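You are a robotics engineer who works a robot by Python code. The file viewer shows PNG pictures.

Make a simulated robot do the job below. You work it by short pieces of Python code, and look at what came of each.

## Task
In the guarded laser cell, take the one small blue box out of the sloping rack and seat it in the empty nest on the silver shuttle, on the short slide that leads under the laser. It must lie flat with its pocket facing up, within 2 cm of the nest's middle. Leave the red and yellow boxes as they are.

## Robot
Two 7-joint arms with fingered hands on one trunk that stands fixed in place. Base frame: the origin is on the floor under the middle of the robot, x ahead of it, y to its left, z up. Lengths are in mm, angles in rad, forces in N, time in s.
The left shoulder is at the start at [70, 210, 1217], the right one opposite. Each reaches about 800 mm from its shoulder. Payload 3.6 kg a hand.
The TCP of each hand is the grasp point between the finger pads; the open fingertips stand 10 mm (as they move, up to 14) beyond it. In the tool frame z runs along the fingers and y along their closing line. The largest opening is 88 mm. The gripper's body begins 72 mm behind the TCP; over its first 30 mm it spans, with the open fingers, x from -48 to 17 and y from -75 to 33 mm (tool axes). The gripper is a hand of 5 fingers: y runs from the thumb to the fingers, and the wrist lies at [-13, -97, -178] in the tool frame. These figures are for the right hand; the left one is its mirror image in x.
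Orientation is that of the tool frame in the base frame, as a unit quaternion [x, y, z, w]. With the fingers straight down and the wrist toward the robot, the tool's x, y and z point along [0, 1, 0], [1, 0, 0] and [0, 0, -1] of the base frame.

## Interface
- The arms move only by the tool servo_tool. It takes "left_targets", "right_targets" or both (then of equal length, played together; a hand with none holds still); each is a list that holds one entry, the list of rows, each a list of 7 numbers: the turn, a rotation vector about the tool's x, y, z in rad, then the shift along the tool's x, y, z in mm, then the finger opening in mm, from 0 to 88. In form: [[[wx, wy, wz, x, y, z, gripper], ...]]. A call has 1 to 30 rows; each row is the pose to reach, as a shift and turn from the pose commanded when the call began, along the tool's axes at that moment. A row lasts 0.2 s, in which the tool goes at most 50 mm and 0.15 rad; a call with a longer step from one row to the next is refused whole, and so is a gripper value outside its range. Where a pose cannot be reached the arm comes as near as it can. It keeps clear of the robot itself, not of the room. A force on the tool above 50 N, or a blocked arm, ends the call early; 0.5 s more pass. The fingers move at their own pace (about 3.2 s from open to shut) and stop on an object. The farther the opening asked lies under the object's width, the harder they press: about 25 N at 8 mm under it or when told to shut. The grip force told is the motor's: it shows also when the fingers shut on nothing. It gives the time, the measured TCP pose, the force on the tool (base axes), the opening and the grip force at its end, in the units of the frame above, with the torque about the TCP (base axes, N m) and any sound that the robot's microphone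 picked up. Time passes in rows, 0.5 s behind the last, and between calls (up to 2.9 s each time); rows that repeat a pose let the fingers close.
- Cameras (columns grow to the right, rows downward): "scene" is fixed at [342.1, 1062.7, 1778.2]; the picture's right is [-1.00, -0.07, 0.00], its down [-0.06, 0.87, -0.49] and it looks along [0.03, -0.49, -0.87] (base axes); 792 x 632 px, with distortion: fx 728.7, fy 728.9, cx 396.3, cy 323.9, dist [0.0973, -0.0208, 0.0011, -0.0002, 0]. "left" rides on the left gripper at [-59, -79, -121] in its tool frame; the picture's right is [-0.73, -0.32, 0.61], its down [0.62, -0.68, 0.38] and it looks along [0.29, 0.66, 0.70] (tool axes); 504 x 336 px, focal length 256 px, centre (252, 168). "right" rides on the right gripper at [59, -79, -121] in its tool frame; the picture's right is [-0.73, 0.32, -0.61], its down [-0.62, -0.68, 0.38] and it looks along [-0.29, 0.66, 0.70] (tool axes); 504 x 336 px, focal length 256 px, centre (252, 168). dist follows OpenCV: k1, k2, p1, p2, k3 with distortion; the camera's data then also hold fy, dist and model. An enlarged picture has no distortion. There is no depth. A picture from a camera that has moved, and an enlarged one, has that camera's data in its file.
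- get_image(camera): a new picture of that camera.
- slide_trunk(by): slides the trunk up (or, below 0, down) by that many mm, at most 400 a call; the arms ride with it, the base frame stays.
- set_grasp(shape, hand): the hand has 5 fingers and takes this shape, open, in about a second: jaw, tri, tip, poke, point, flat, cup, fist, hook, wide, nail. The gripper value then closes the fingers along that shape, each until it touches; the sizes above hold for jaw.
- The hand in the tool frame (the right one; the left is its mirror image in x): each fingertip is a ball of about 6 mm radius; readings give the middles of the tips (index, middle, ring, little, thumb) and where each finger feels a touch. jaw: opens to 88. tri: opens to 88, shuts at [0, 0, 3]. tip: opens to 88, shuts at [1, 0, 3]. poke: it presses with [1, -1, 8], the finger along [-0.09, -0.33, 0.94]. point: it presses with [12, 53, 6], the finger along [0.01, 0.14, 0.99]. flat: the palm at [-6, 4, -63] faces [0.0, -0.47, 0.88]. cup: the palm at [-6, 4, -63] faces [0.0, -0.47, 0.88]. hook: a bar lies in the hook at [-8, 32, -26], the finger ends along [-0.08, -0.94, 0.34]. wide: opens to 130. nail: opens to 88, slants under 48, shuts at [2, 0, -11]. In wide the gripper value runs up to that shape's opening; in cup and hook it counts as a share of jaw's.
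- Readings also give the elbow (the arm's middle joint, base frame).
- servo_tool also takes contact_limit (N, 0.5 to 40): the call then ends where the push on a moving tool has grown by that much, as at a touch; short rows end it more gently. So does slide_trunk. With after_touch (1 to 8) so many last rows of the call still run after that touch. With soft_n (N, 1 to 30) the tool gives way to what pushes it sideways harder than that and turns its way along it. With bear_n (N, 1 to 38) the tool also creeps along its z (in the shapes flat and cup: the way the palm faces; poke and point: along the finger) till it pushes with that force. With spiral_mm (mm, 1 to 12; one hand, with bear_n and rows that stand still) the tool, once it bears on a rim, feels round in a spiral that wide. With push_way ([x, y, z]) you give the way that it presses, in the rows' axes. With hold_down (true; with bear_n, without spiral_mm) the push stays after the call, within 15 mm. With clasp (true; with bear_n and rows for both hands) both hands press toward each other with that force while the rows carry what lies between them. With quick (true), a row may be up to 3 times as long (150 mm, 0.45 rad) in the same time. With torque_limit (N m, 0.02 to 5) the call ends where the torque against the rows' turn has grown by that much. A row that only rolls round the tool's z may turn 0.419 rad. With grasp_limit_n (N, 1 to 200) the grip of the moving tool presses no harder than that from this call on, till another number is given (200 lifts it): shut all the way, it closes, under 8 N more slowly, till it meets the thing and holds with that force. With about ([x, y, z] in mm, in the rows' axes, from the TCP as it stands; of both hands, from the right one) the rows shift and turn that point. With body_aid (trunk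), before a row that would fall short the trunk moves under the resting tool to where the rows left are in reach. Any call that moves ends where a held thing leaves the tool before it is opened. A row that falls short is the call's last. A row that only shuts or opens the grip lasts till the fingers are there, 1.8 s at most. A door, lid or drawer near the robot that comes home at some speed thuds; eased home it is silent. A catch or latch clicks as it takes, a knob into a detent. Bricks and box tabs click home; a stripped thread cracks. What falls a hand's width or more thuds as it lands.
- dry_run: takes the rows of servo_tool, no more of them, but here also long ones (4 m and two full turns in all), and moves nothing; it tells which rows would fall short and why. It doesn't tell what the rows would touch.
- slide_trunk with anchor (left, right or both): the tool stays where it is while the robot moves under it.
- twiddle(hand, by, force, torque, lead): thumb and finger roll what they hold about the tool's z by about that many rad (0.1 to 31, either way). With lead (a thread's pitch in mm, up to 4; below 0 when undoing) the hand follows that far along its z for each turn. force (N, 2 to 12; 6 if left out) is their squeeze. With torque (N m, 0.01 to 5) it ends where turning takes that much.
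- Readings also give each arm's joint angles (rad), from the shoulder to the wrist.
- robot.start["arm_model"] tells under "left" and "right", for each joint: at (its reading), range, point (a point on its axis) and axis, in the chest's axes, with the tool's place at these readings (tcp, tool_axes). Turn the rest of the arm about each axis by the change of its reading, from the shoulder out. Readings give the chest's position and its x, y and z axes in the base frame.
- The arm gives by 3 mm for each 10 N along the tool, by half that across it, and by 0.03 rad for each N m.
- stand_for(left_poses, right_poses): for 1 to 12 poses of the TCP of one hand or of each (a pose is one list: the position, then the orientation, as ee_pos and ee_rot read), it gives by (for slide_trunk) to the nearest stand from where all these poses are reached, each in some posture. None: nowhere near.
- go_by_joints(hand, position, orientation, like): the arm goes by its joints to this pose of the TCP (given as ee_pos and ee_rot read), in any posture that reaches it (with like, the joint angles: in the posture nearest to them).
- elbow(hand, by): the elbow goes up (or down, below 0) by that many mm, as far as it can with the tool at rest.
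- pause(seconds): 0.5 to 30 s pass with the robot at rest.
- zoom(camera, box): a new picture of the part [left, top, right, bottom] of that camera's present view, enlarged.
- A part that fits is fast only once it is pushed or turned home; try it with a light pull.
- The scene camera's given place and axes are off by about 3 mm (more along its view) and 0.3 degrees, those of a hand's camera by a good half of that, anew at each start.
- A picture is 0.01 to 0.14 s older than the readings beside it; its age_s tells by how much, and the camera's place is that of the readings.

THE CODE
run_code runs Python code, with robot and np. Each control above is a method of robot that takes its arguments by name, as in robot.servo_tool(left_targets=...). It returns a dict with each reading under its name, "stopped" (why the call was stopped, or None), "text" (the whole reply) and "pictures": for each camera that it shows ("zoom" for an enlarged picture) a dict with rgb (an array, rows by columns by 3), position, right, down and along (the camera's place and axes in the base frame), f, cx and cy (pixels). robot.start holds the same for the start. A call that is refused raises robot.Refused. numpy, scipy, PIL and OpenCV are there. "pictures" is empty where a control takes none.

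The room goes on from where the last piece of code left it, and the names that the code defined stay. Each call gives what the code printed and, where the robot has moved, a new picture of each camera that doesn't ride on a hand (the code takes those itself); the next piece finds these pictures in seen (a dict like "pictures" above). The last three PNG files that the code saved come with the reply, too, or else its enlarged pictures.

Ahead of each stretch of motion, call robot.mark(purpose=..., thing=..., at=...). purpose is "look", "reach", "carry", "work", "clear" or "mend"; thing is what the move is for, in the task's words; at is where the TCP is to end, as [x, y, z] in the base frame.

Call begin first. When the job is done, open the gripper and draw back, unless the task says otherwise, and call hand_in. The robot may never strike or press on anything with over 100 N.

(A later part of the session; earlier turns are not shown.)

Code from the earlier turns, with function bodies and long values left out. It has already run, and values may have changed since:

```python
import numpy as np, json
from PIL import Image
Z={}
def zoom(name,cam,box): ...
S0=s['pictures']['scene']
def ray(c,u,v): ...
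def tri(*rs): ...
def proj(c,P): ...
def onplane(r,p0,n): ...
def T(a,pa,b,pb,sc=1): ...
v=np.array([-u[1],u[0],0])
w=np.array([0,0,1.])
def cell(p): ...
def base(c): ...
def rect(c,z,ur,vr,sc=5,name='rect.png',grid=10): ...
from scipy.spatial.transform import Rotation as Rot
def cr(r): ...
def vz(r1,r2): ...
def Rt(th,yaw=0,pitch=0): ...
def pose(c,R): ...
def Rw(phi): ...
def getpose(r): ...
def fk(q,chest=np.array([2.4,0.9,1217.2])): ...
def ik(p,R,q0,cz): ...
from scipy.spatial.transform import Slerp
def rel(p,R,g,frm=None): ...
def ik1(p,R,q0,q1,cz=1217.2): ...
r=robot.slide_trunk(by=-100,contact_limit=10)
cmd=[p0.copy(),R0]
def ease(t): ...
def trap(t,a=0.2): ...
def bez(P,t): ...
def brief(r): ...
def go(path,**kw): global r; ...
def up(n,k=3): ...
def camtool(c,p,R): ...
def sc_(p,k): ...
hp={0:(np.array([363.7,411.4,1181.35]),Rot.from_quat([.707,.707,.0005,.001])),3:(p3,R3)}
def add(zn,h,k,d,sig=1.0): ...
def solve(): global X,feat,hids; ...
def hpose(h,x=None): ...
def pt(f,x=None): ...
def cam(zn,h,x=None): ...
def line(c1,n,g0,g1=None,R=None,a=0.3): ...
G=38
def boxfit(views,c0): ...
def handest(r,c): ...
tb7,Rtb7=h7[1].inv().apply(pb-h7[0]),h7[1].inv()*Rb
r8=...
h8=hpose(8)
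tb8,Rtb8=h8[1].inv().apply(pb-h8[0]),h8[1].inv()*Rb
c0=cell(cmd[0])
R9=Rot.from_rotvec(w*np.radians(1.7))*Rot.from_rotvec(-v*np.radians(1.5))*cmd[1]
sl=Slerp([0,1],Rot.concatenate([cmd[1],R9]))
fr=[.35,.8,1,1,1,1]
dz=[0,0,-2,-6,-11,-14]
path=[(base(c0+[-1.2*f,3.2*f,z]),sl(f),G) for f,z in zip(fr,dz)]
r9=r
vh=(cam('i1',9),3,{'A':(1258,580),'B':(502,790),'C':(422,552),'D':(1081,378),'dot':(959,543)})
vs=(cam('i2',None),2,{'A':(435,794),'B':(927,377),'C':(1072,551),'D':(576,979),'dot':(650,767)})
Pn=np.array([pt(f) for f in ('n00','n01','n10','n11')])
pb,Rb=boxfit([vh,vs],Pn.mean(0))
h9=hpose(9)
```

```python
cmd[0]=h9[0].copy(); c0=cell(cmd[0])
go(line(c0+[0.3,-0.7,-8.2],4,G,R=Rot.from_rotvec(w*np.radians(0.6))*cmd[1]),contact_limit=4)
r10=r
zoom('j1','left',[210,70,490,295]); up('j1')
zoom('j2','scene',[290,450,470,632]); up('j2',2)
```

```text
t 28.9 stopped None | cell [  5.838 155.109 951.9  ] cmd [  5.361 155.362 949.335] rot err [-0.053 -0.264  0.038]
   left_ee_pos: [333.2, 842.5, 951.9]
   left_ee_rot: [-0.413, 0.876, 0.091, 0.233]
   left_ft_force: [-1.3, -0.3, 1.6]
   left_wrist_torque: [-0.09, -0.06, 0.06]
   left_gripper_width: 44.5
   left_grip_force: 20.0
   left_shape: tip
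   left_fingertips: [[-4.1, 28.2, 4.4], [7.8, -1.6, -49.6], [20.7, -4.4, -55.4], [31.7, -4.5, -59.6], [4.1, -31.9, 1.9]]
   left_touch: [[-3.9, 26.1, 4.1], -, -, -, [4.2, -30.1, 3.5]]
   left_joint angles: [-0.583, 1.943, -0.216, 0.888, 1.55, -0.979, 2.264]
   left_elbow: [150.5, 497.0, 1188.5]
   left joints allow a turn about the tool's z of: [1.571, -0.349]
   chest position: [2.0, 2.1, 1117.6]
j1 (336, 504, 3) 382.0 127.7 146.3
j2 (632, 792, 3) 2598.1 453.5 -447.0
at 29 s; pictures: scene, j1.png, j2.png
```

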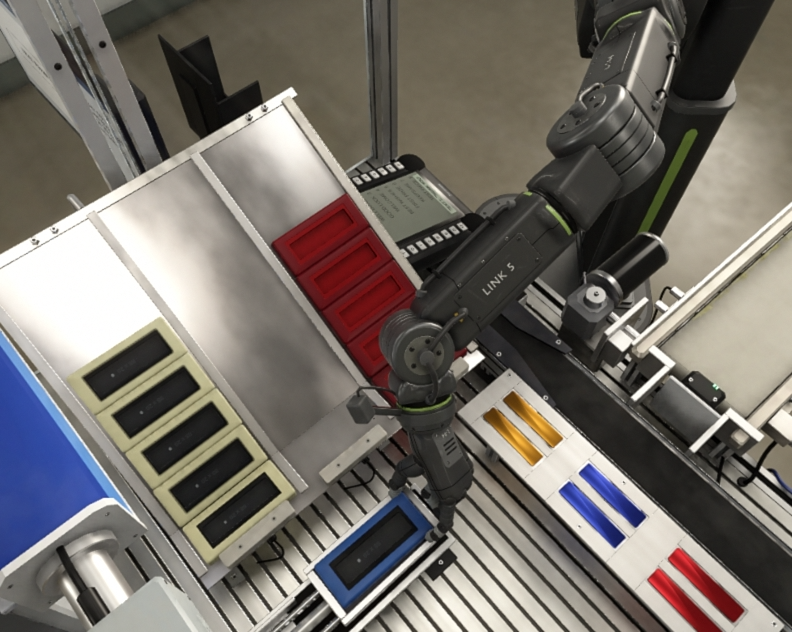

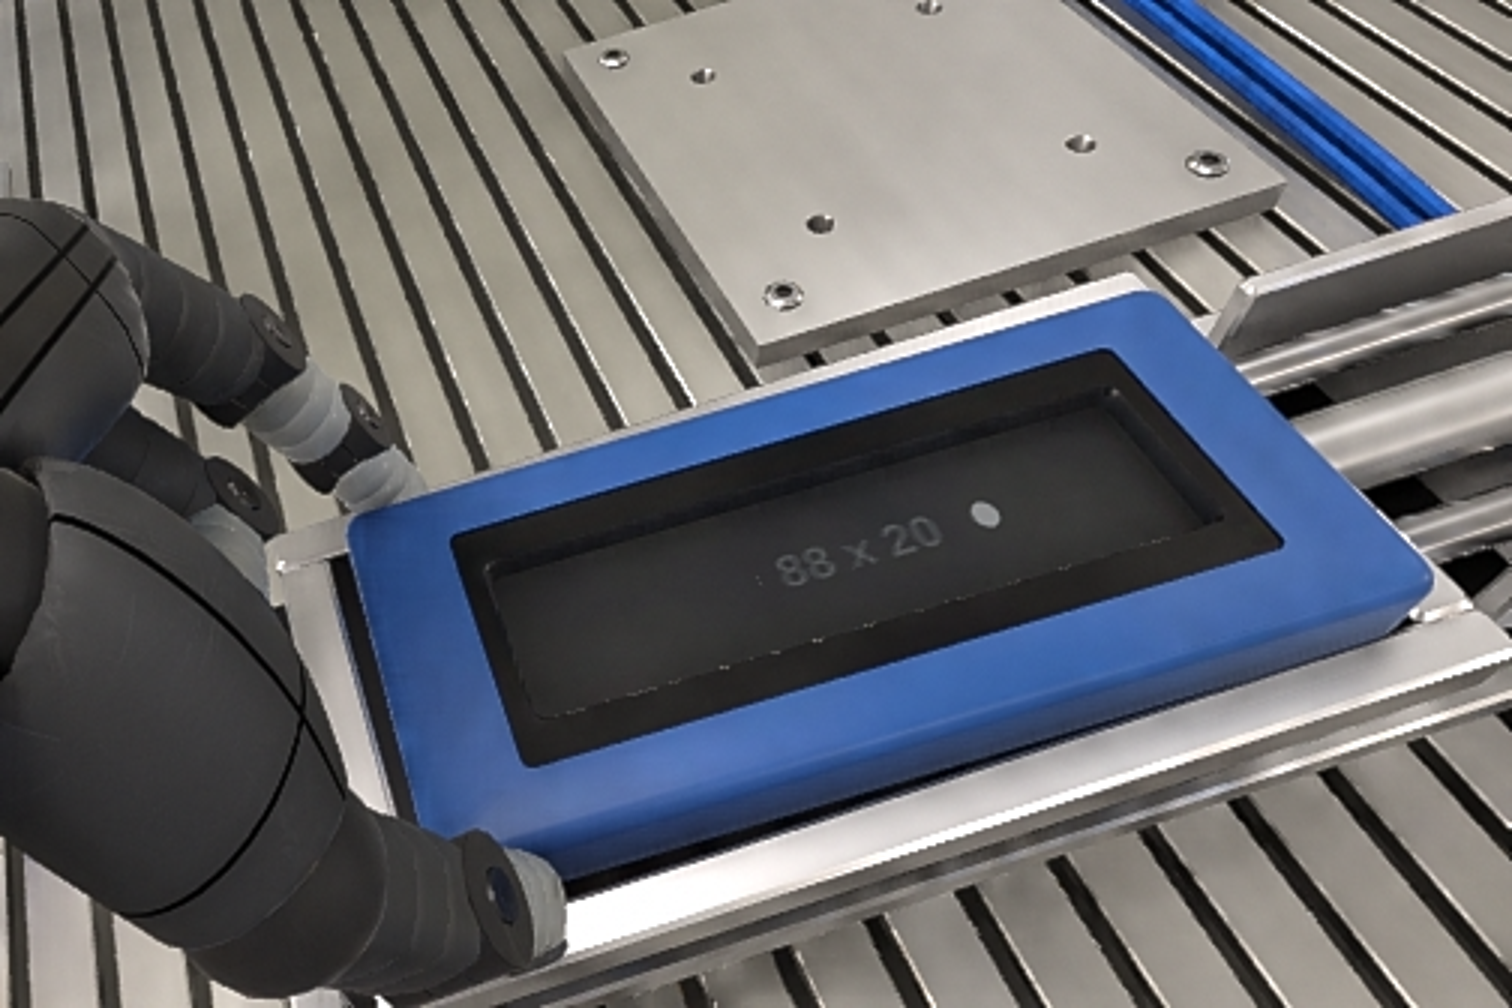

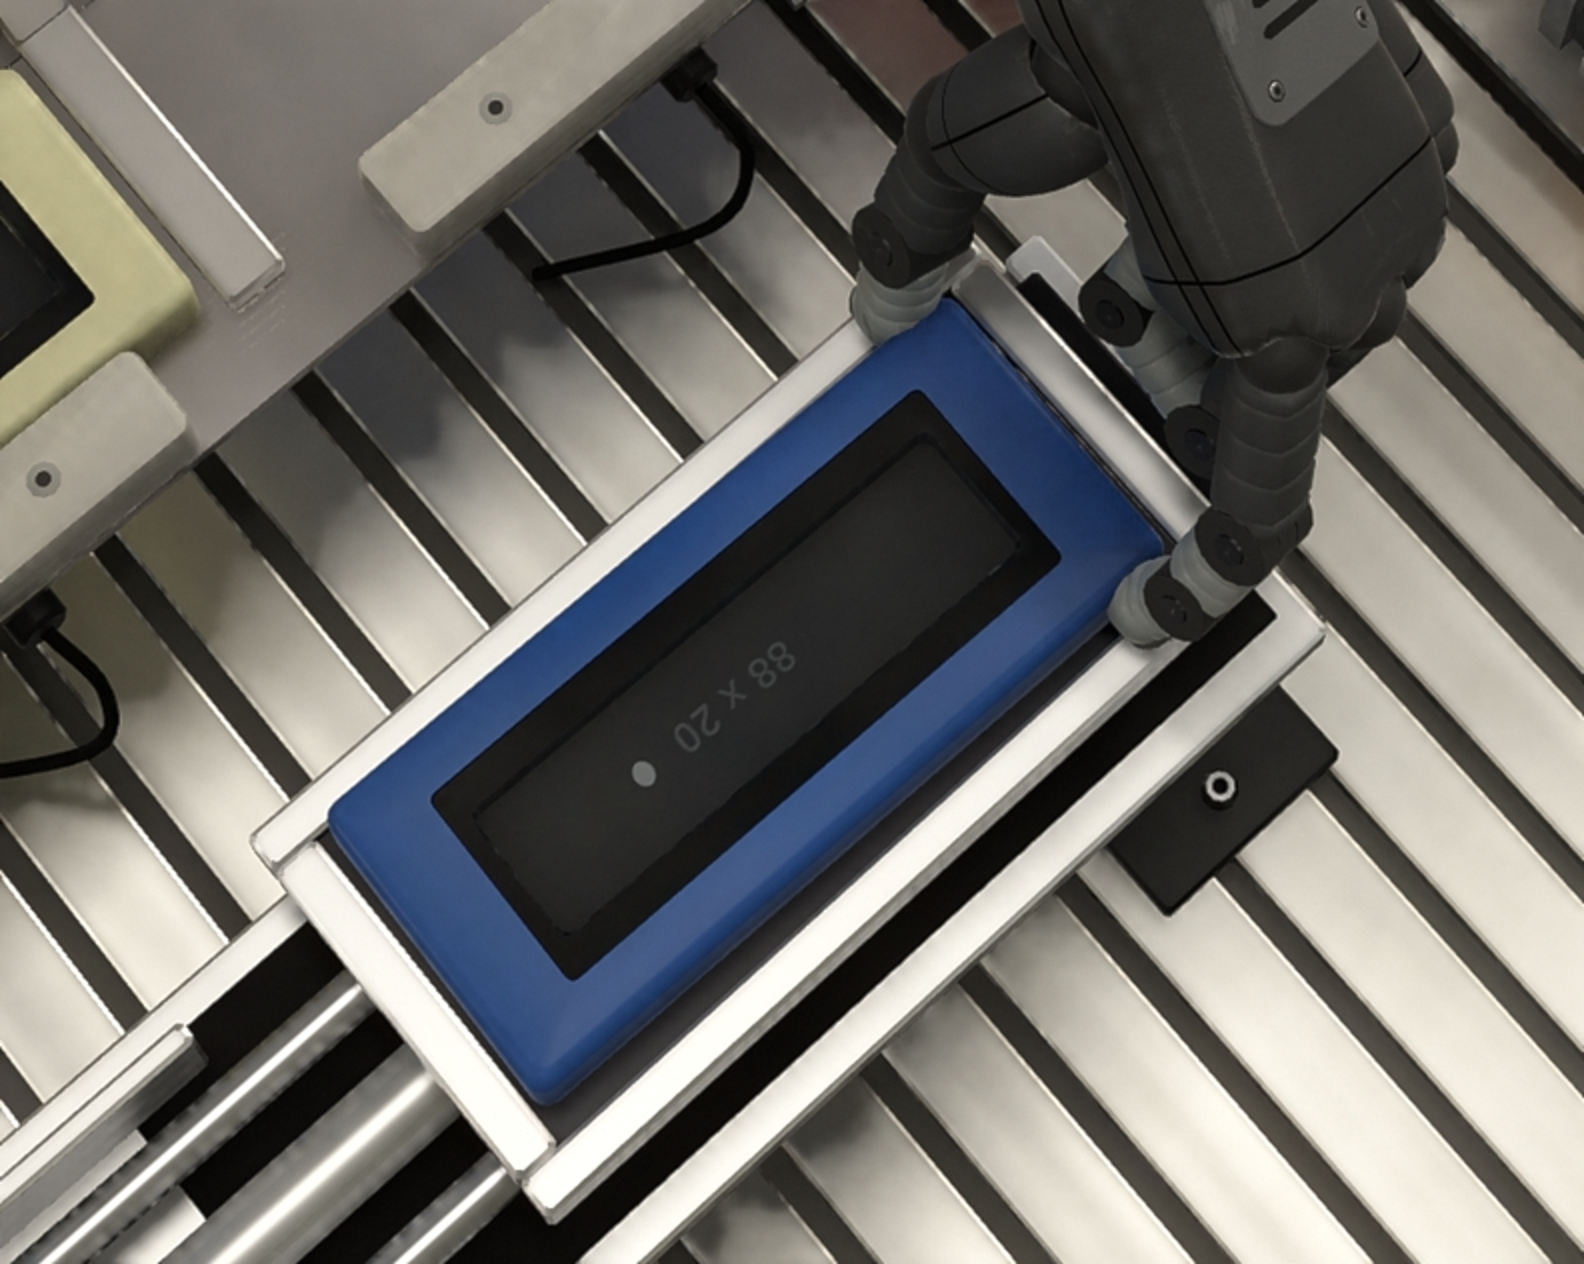

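```python
c0=cell(cmd[0]); cend=np.array([-90,95,1060.])
robot.mark(purpose='clear',thing='small blue box',at=[float(x) for x in base(cend)])
N=9; ts=trap(np.arange(1,N+1)/N,0.35)
ctrl=[c0,c0+[0,0,70],cend]
path=[(cmd[0],cmd[1],68)]+[(base(bez(ctrl,t)),cmd[1],68+20*min(1,2*t)) for t in ts]
print(robot.dry_run(left_targets=[[rel(*x) for x in path]])['text'].split('\n')[0])
go(path)
r11=r
L11=robot.get_image(camera='left')['pictures']['left']
Image.fromarray(L11['rgb']).resize((1008,672),Image.BICUBIC).save('l.png')
q=proj(L11,Pn); b=[int(q[:,0].min()-10),int(max(0,q[:,1].min()-20)),int(min(504,q[:,0].max()+15)),int(q[:,1].max()+15)]
zoom('k1','left',b); up('k1')
zoom('k2','scene',[290,450,470,632]); up('k2',2)
```

```text
every row is in reach
t 32.2 stopped None | cell [ -90.536   95.708 1061.3  ] cmd [ -90.   95. 1060.] rot err [-0.053 -0.264  0.038]
   left_ee_pos: [307.7, 732.2, 1061.3]
   left_ee_rot: [-0.413, 0.876, 0.091, 0.233]
   left_ft_force: [0.3, -0.3, -0.4]
   left_wrist_torque: [0.01, 0.0, -0.01]
   left_gripper_width: 88.2
   left_grip_force: 0.1
   left_shape: tip
   left_fingertips: [[0.2, 48.6, 2.1], [6.9, -3.2, -40.2], [21.1, -6.0, -46.2], [30.9, -7.2, -51.5], [0.0, -50.7, 0.8]]
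   left_joint angles: [0.072, 2.304, -0.668, 1.552, 1.548, -1.148, 2.494]
   left_elbow: [78.7, 451.0, 1310.3]
   left joints allow a turn about the tool's z of: [3.491, -1.047]
   chest position: [1.6, 1.2, 1116.2]
k1 (336, 504, 3) 693.1 -146.3 126.0
k2 (632, 792, 3) 2598.1 453.5 -447.0
at 32 s; pictures: scene, l.png, k1.png, k2.png
```

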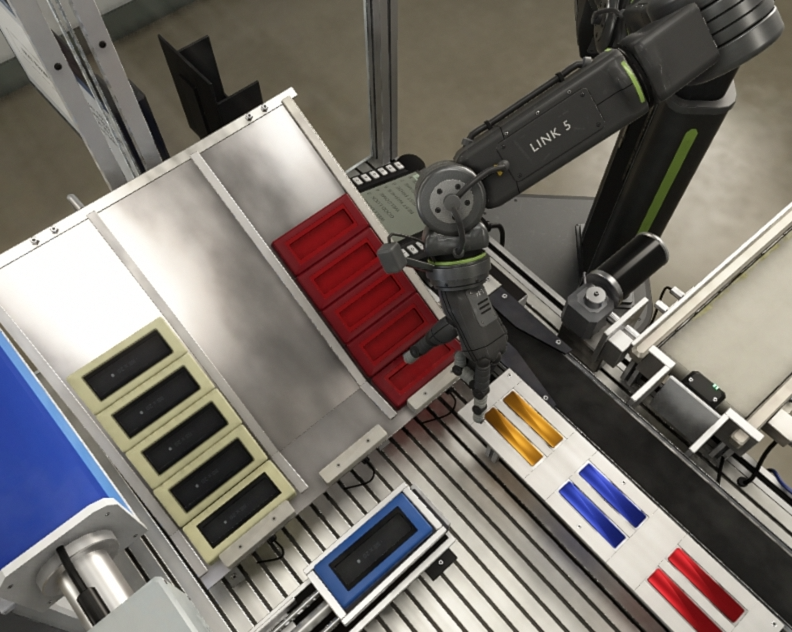

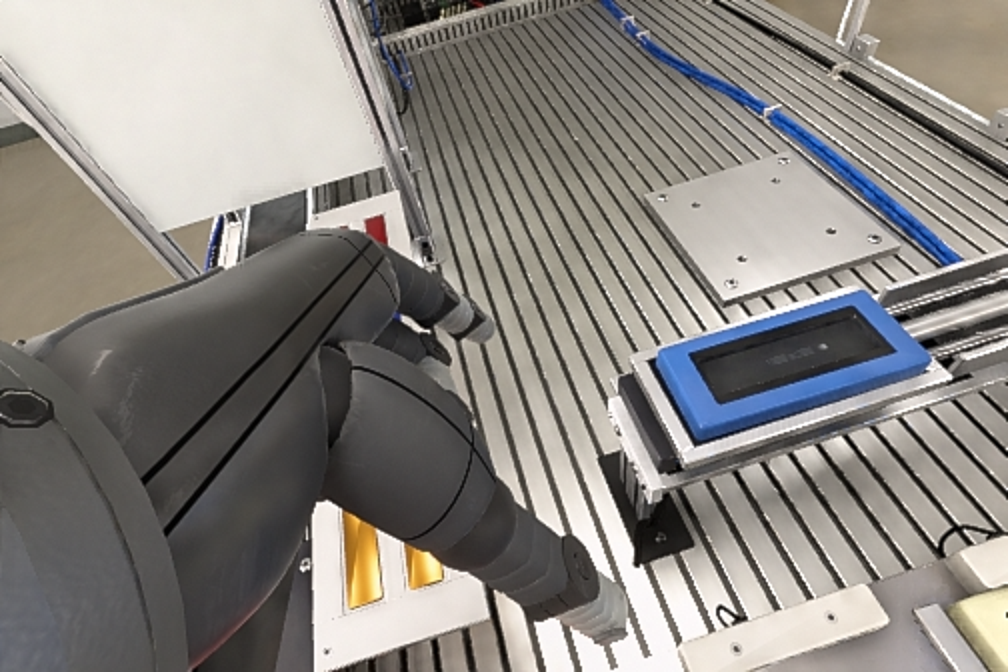

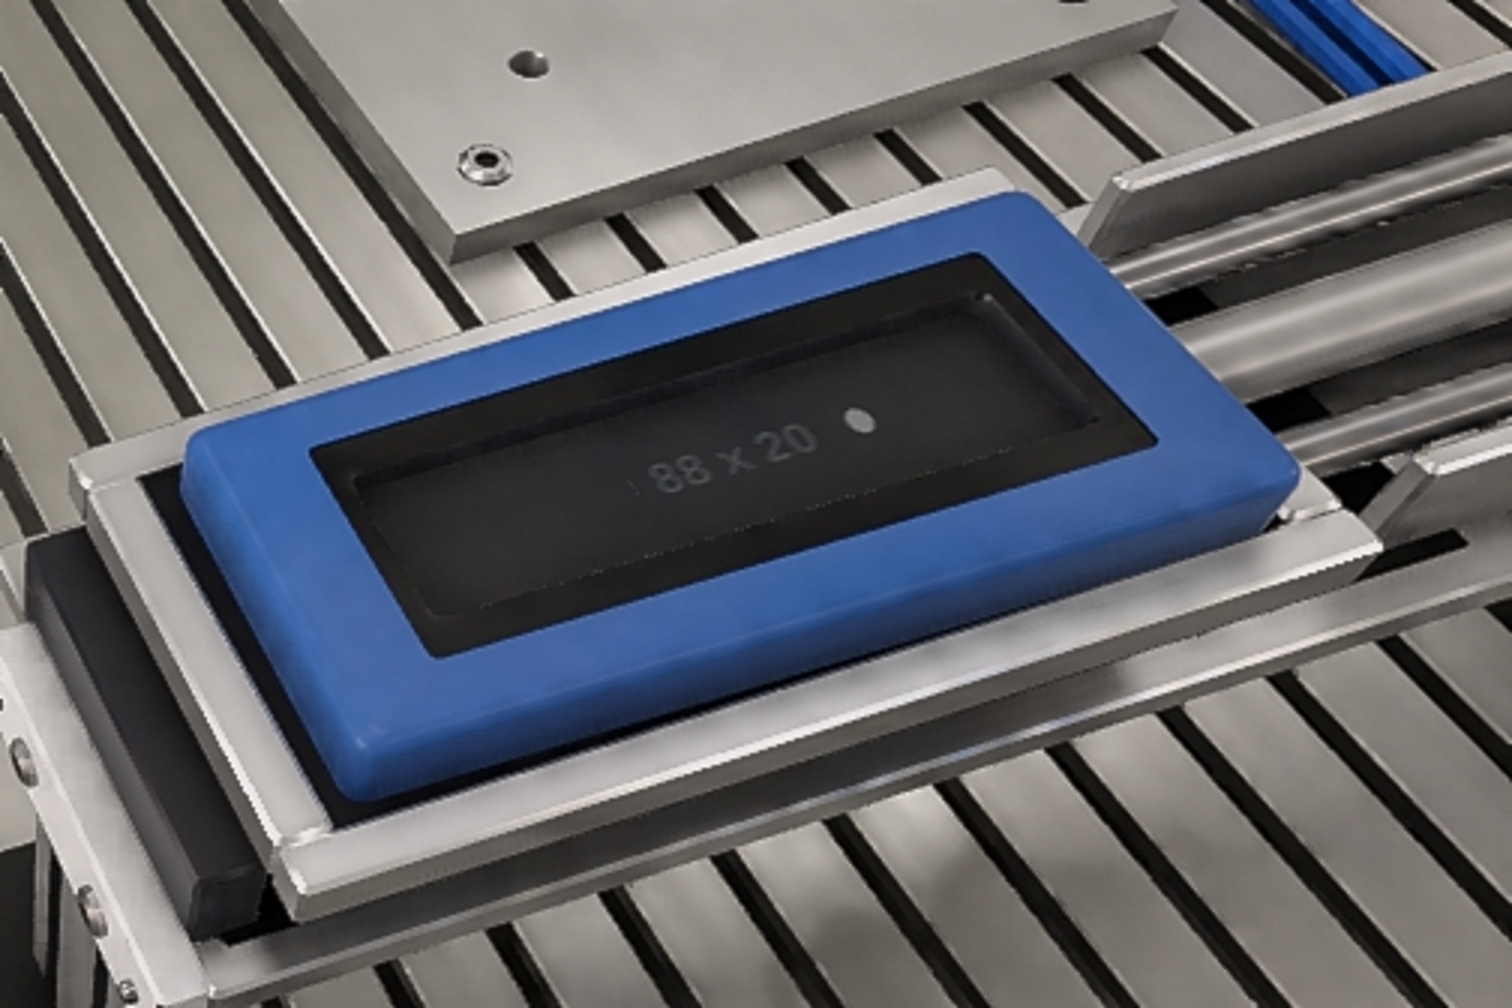

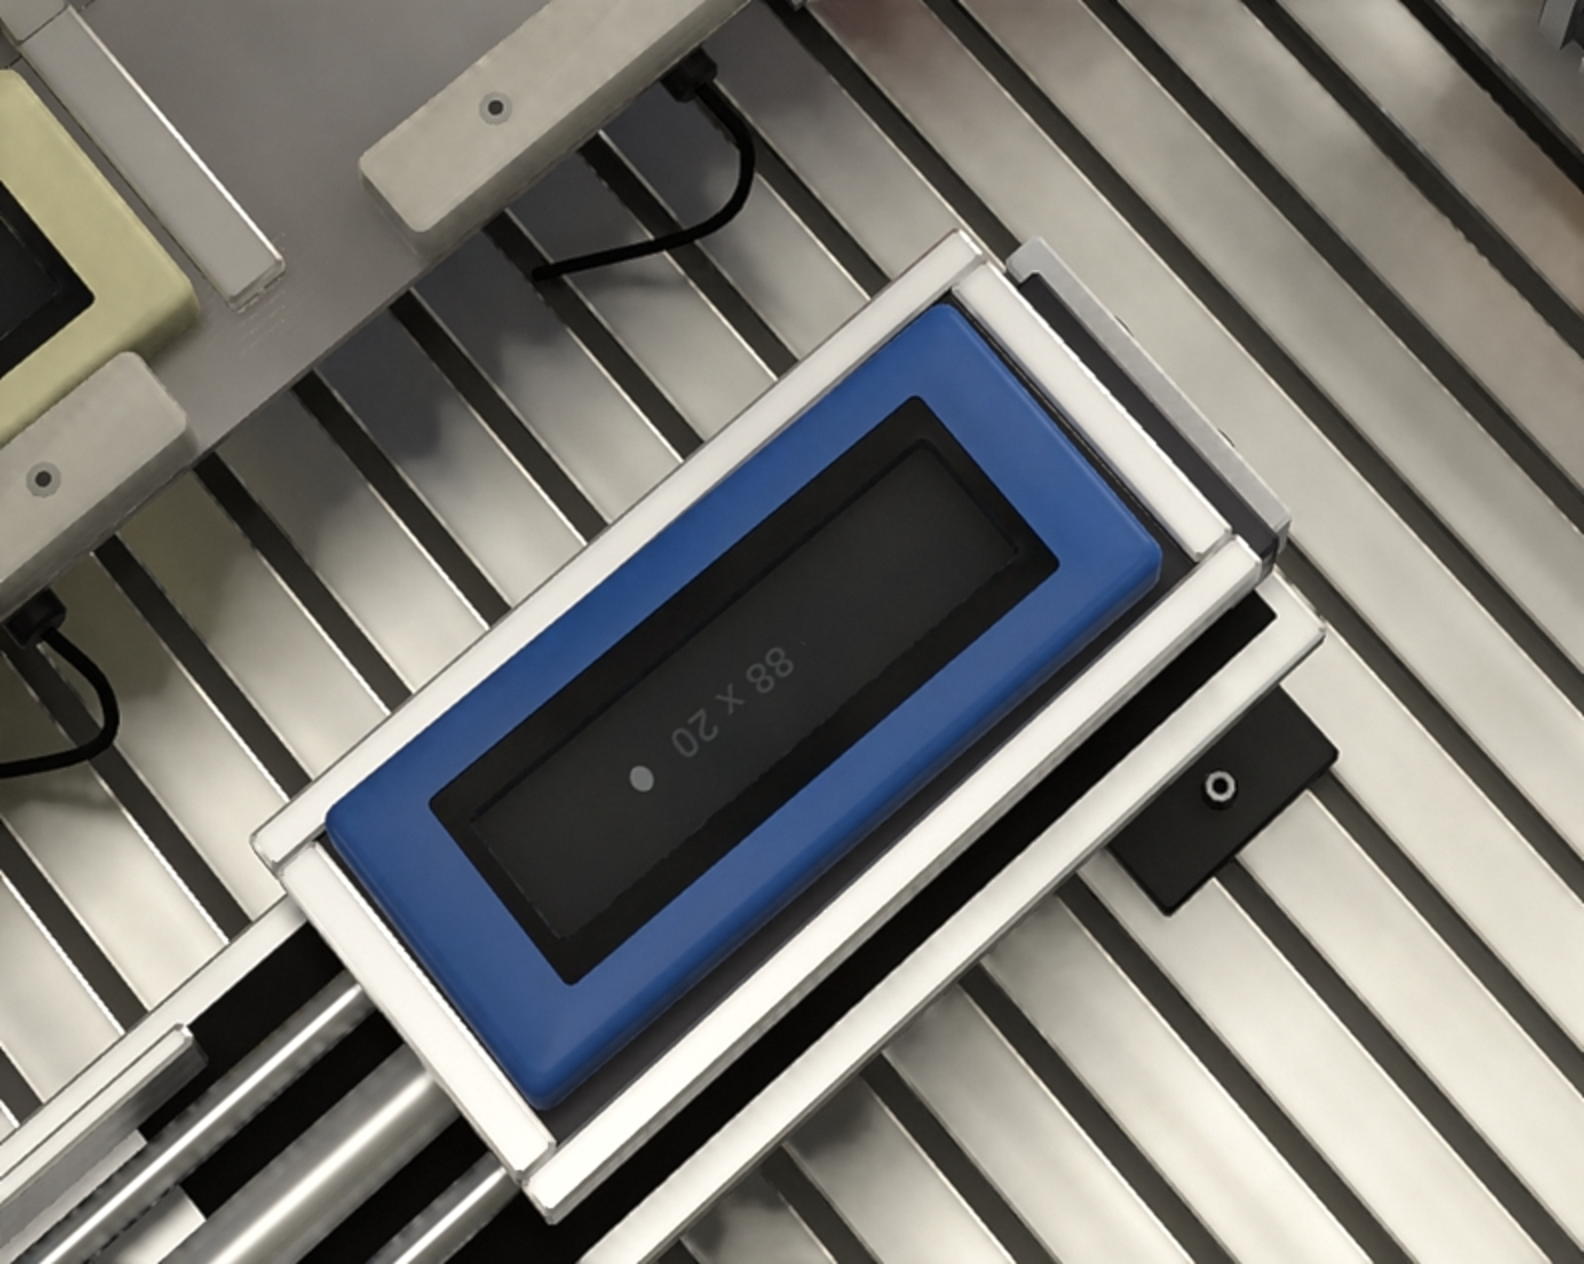

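```python
hp[11]=handest(r11,Z['k1'])
add('k1',11,3,{'n00':(298,890),'n10':(1379,546),'n11':(995,168),'n01':(71,460)},1.2)
solve()
Pn=np.array([pt(f) for f in ('n00','n01','n10','n11')]); print('nest',cell(Pn.mean(0)))
vh=(cam('k1',11),3,{'A':(1163,441),'B':(434,661),'C':(307,448),'D':(977,249),'dot':(860,420)})
vs=(cam('k2',None),2,{'A':(427,803),'B':(915,393),'C':(1061,565),'D':(570,987),'dot':(642,778)})
pb,Rb=boxfit([vh,vs],Pn.mean(0)); print('offset',cell(pb)-cell(Pn.mean(0)))
a=S0['rgb'].astype(float); b=seen['scene']['rgb'].astype(float)
Image.fromarray(np.clip(np.abs(a-b)*3,0,255).astype(np.uint8)).save('diff.png')
```

```text
reading [ -90.536   95.708 1061.3  ] from cam [ -90.793   95.898 1060.046] cmd [ -90.   95. 1060.]
cost 19.663166077761915 n 79 
scene [-3.187 -0.204 -0.804  0.112  0.025 -0.193] mount [-0.086  0.327 -0.757  0.019 -0.083 -0.117] 
poses [[ 0.258 -0.408 -0.081 -0.037  0.062  0.041]
 [-0.795 -0.018  0.222  0.049  0.008  0.142]
 [-0.335  0.745  0.078 -0.024 -0.023 -0.139]
 [ 0.551 -0.473 -0.256 -0.005 -0.009 -0.012]
 [ 0.176 -0.972 -0.064 -0.009 -0.002  0.032]
 [-0.242 -0.064 -0.018 -0.012  0.006 -0.   ]
 [ 0.646  1.209  0.185  0.007 -0.012 -0.062]]
nest [ 60.207 152.707 940.646]
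box top centre [ 61.921 151.574 953.592] rot (u,v,z) deg [-0.694  0.16  -1.4  ] rms 0.4919230838942398
bottom corners [[ -1.8 125.9 938.1]
 [ -0.4 179.9 937.4]
 [124.2 122.8 937.8]
 [125.5 176.8 937.1]]
offset [ 1.714 -1.134 12.946]
at 32 s; pictures: diff.png
```

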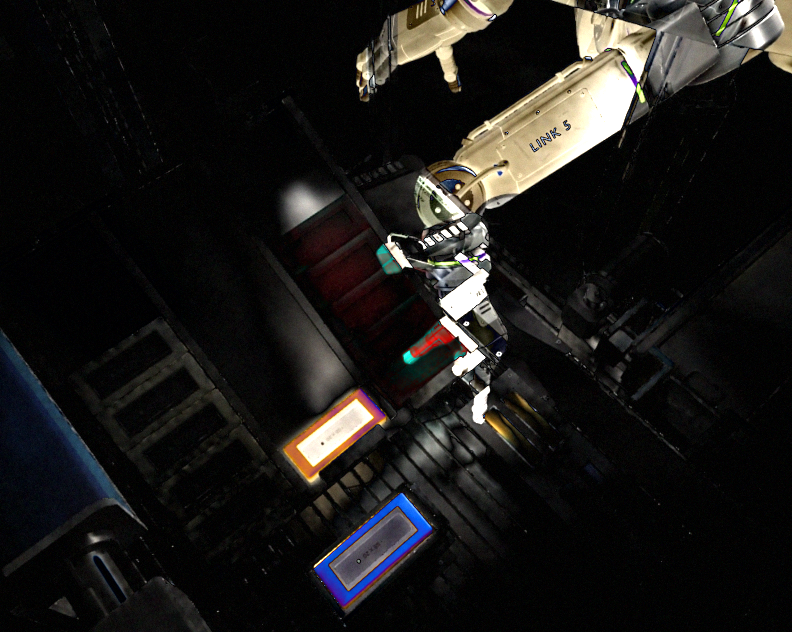

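Request:
hand_in()

```text
Handed in.
```

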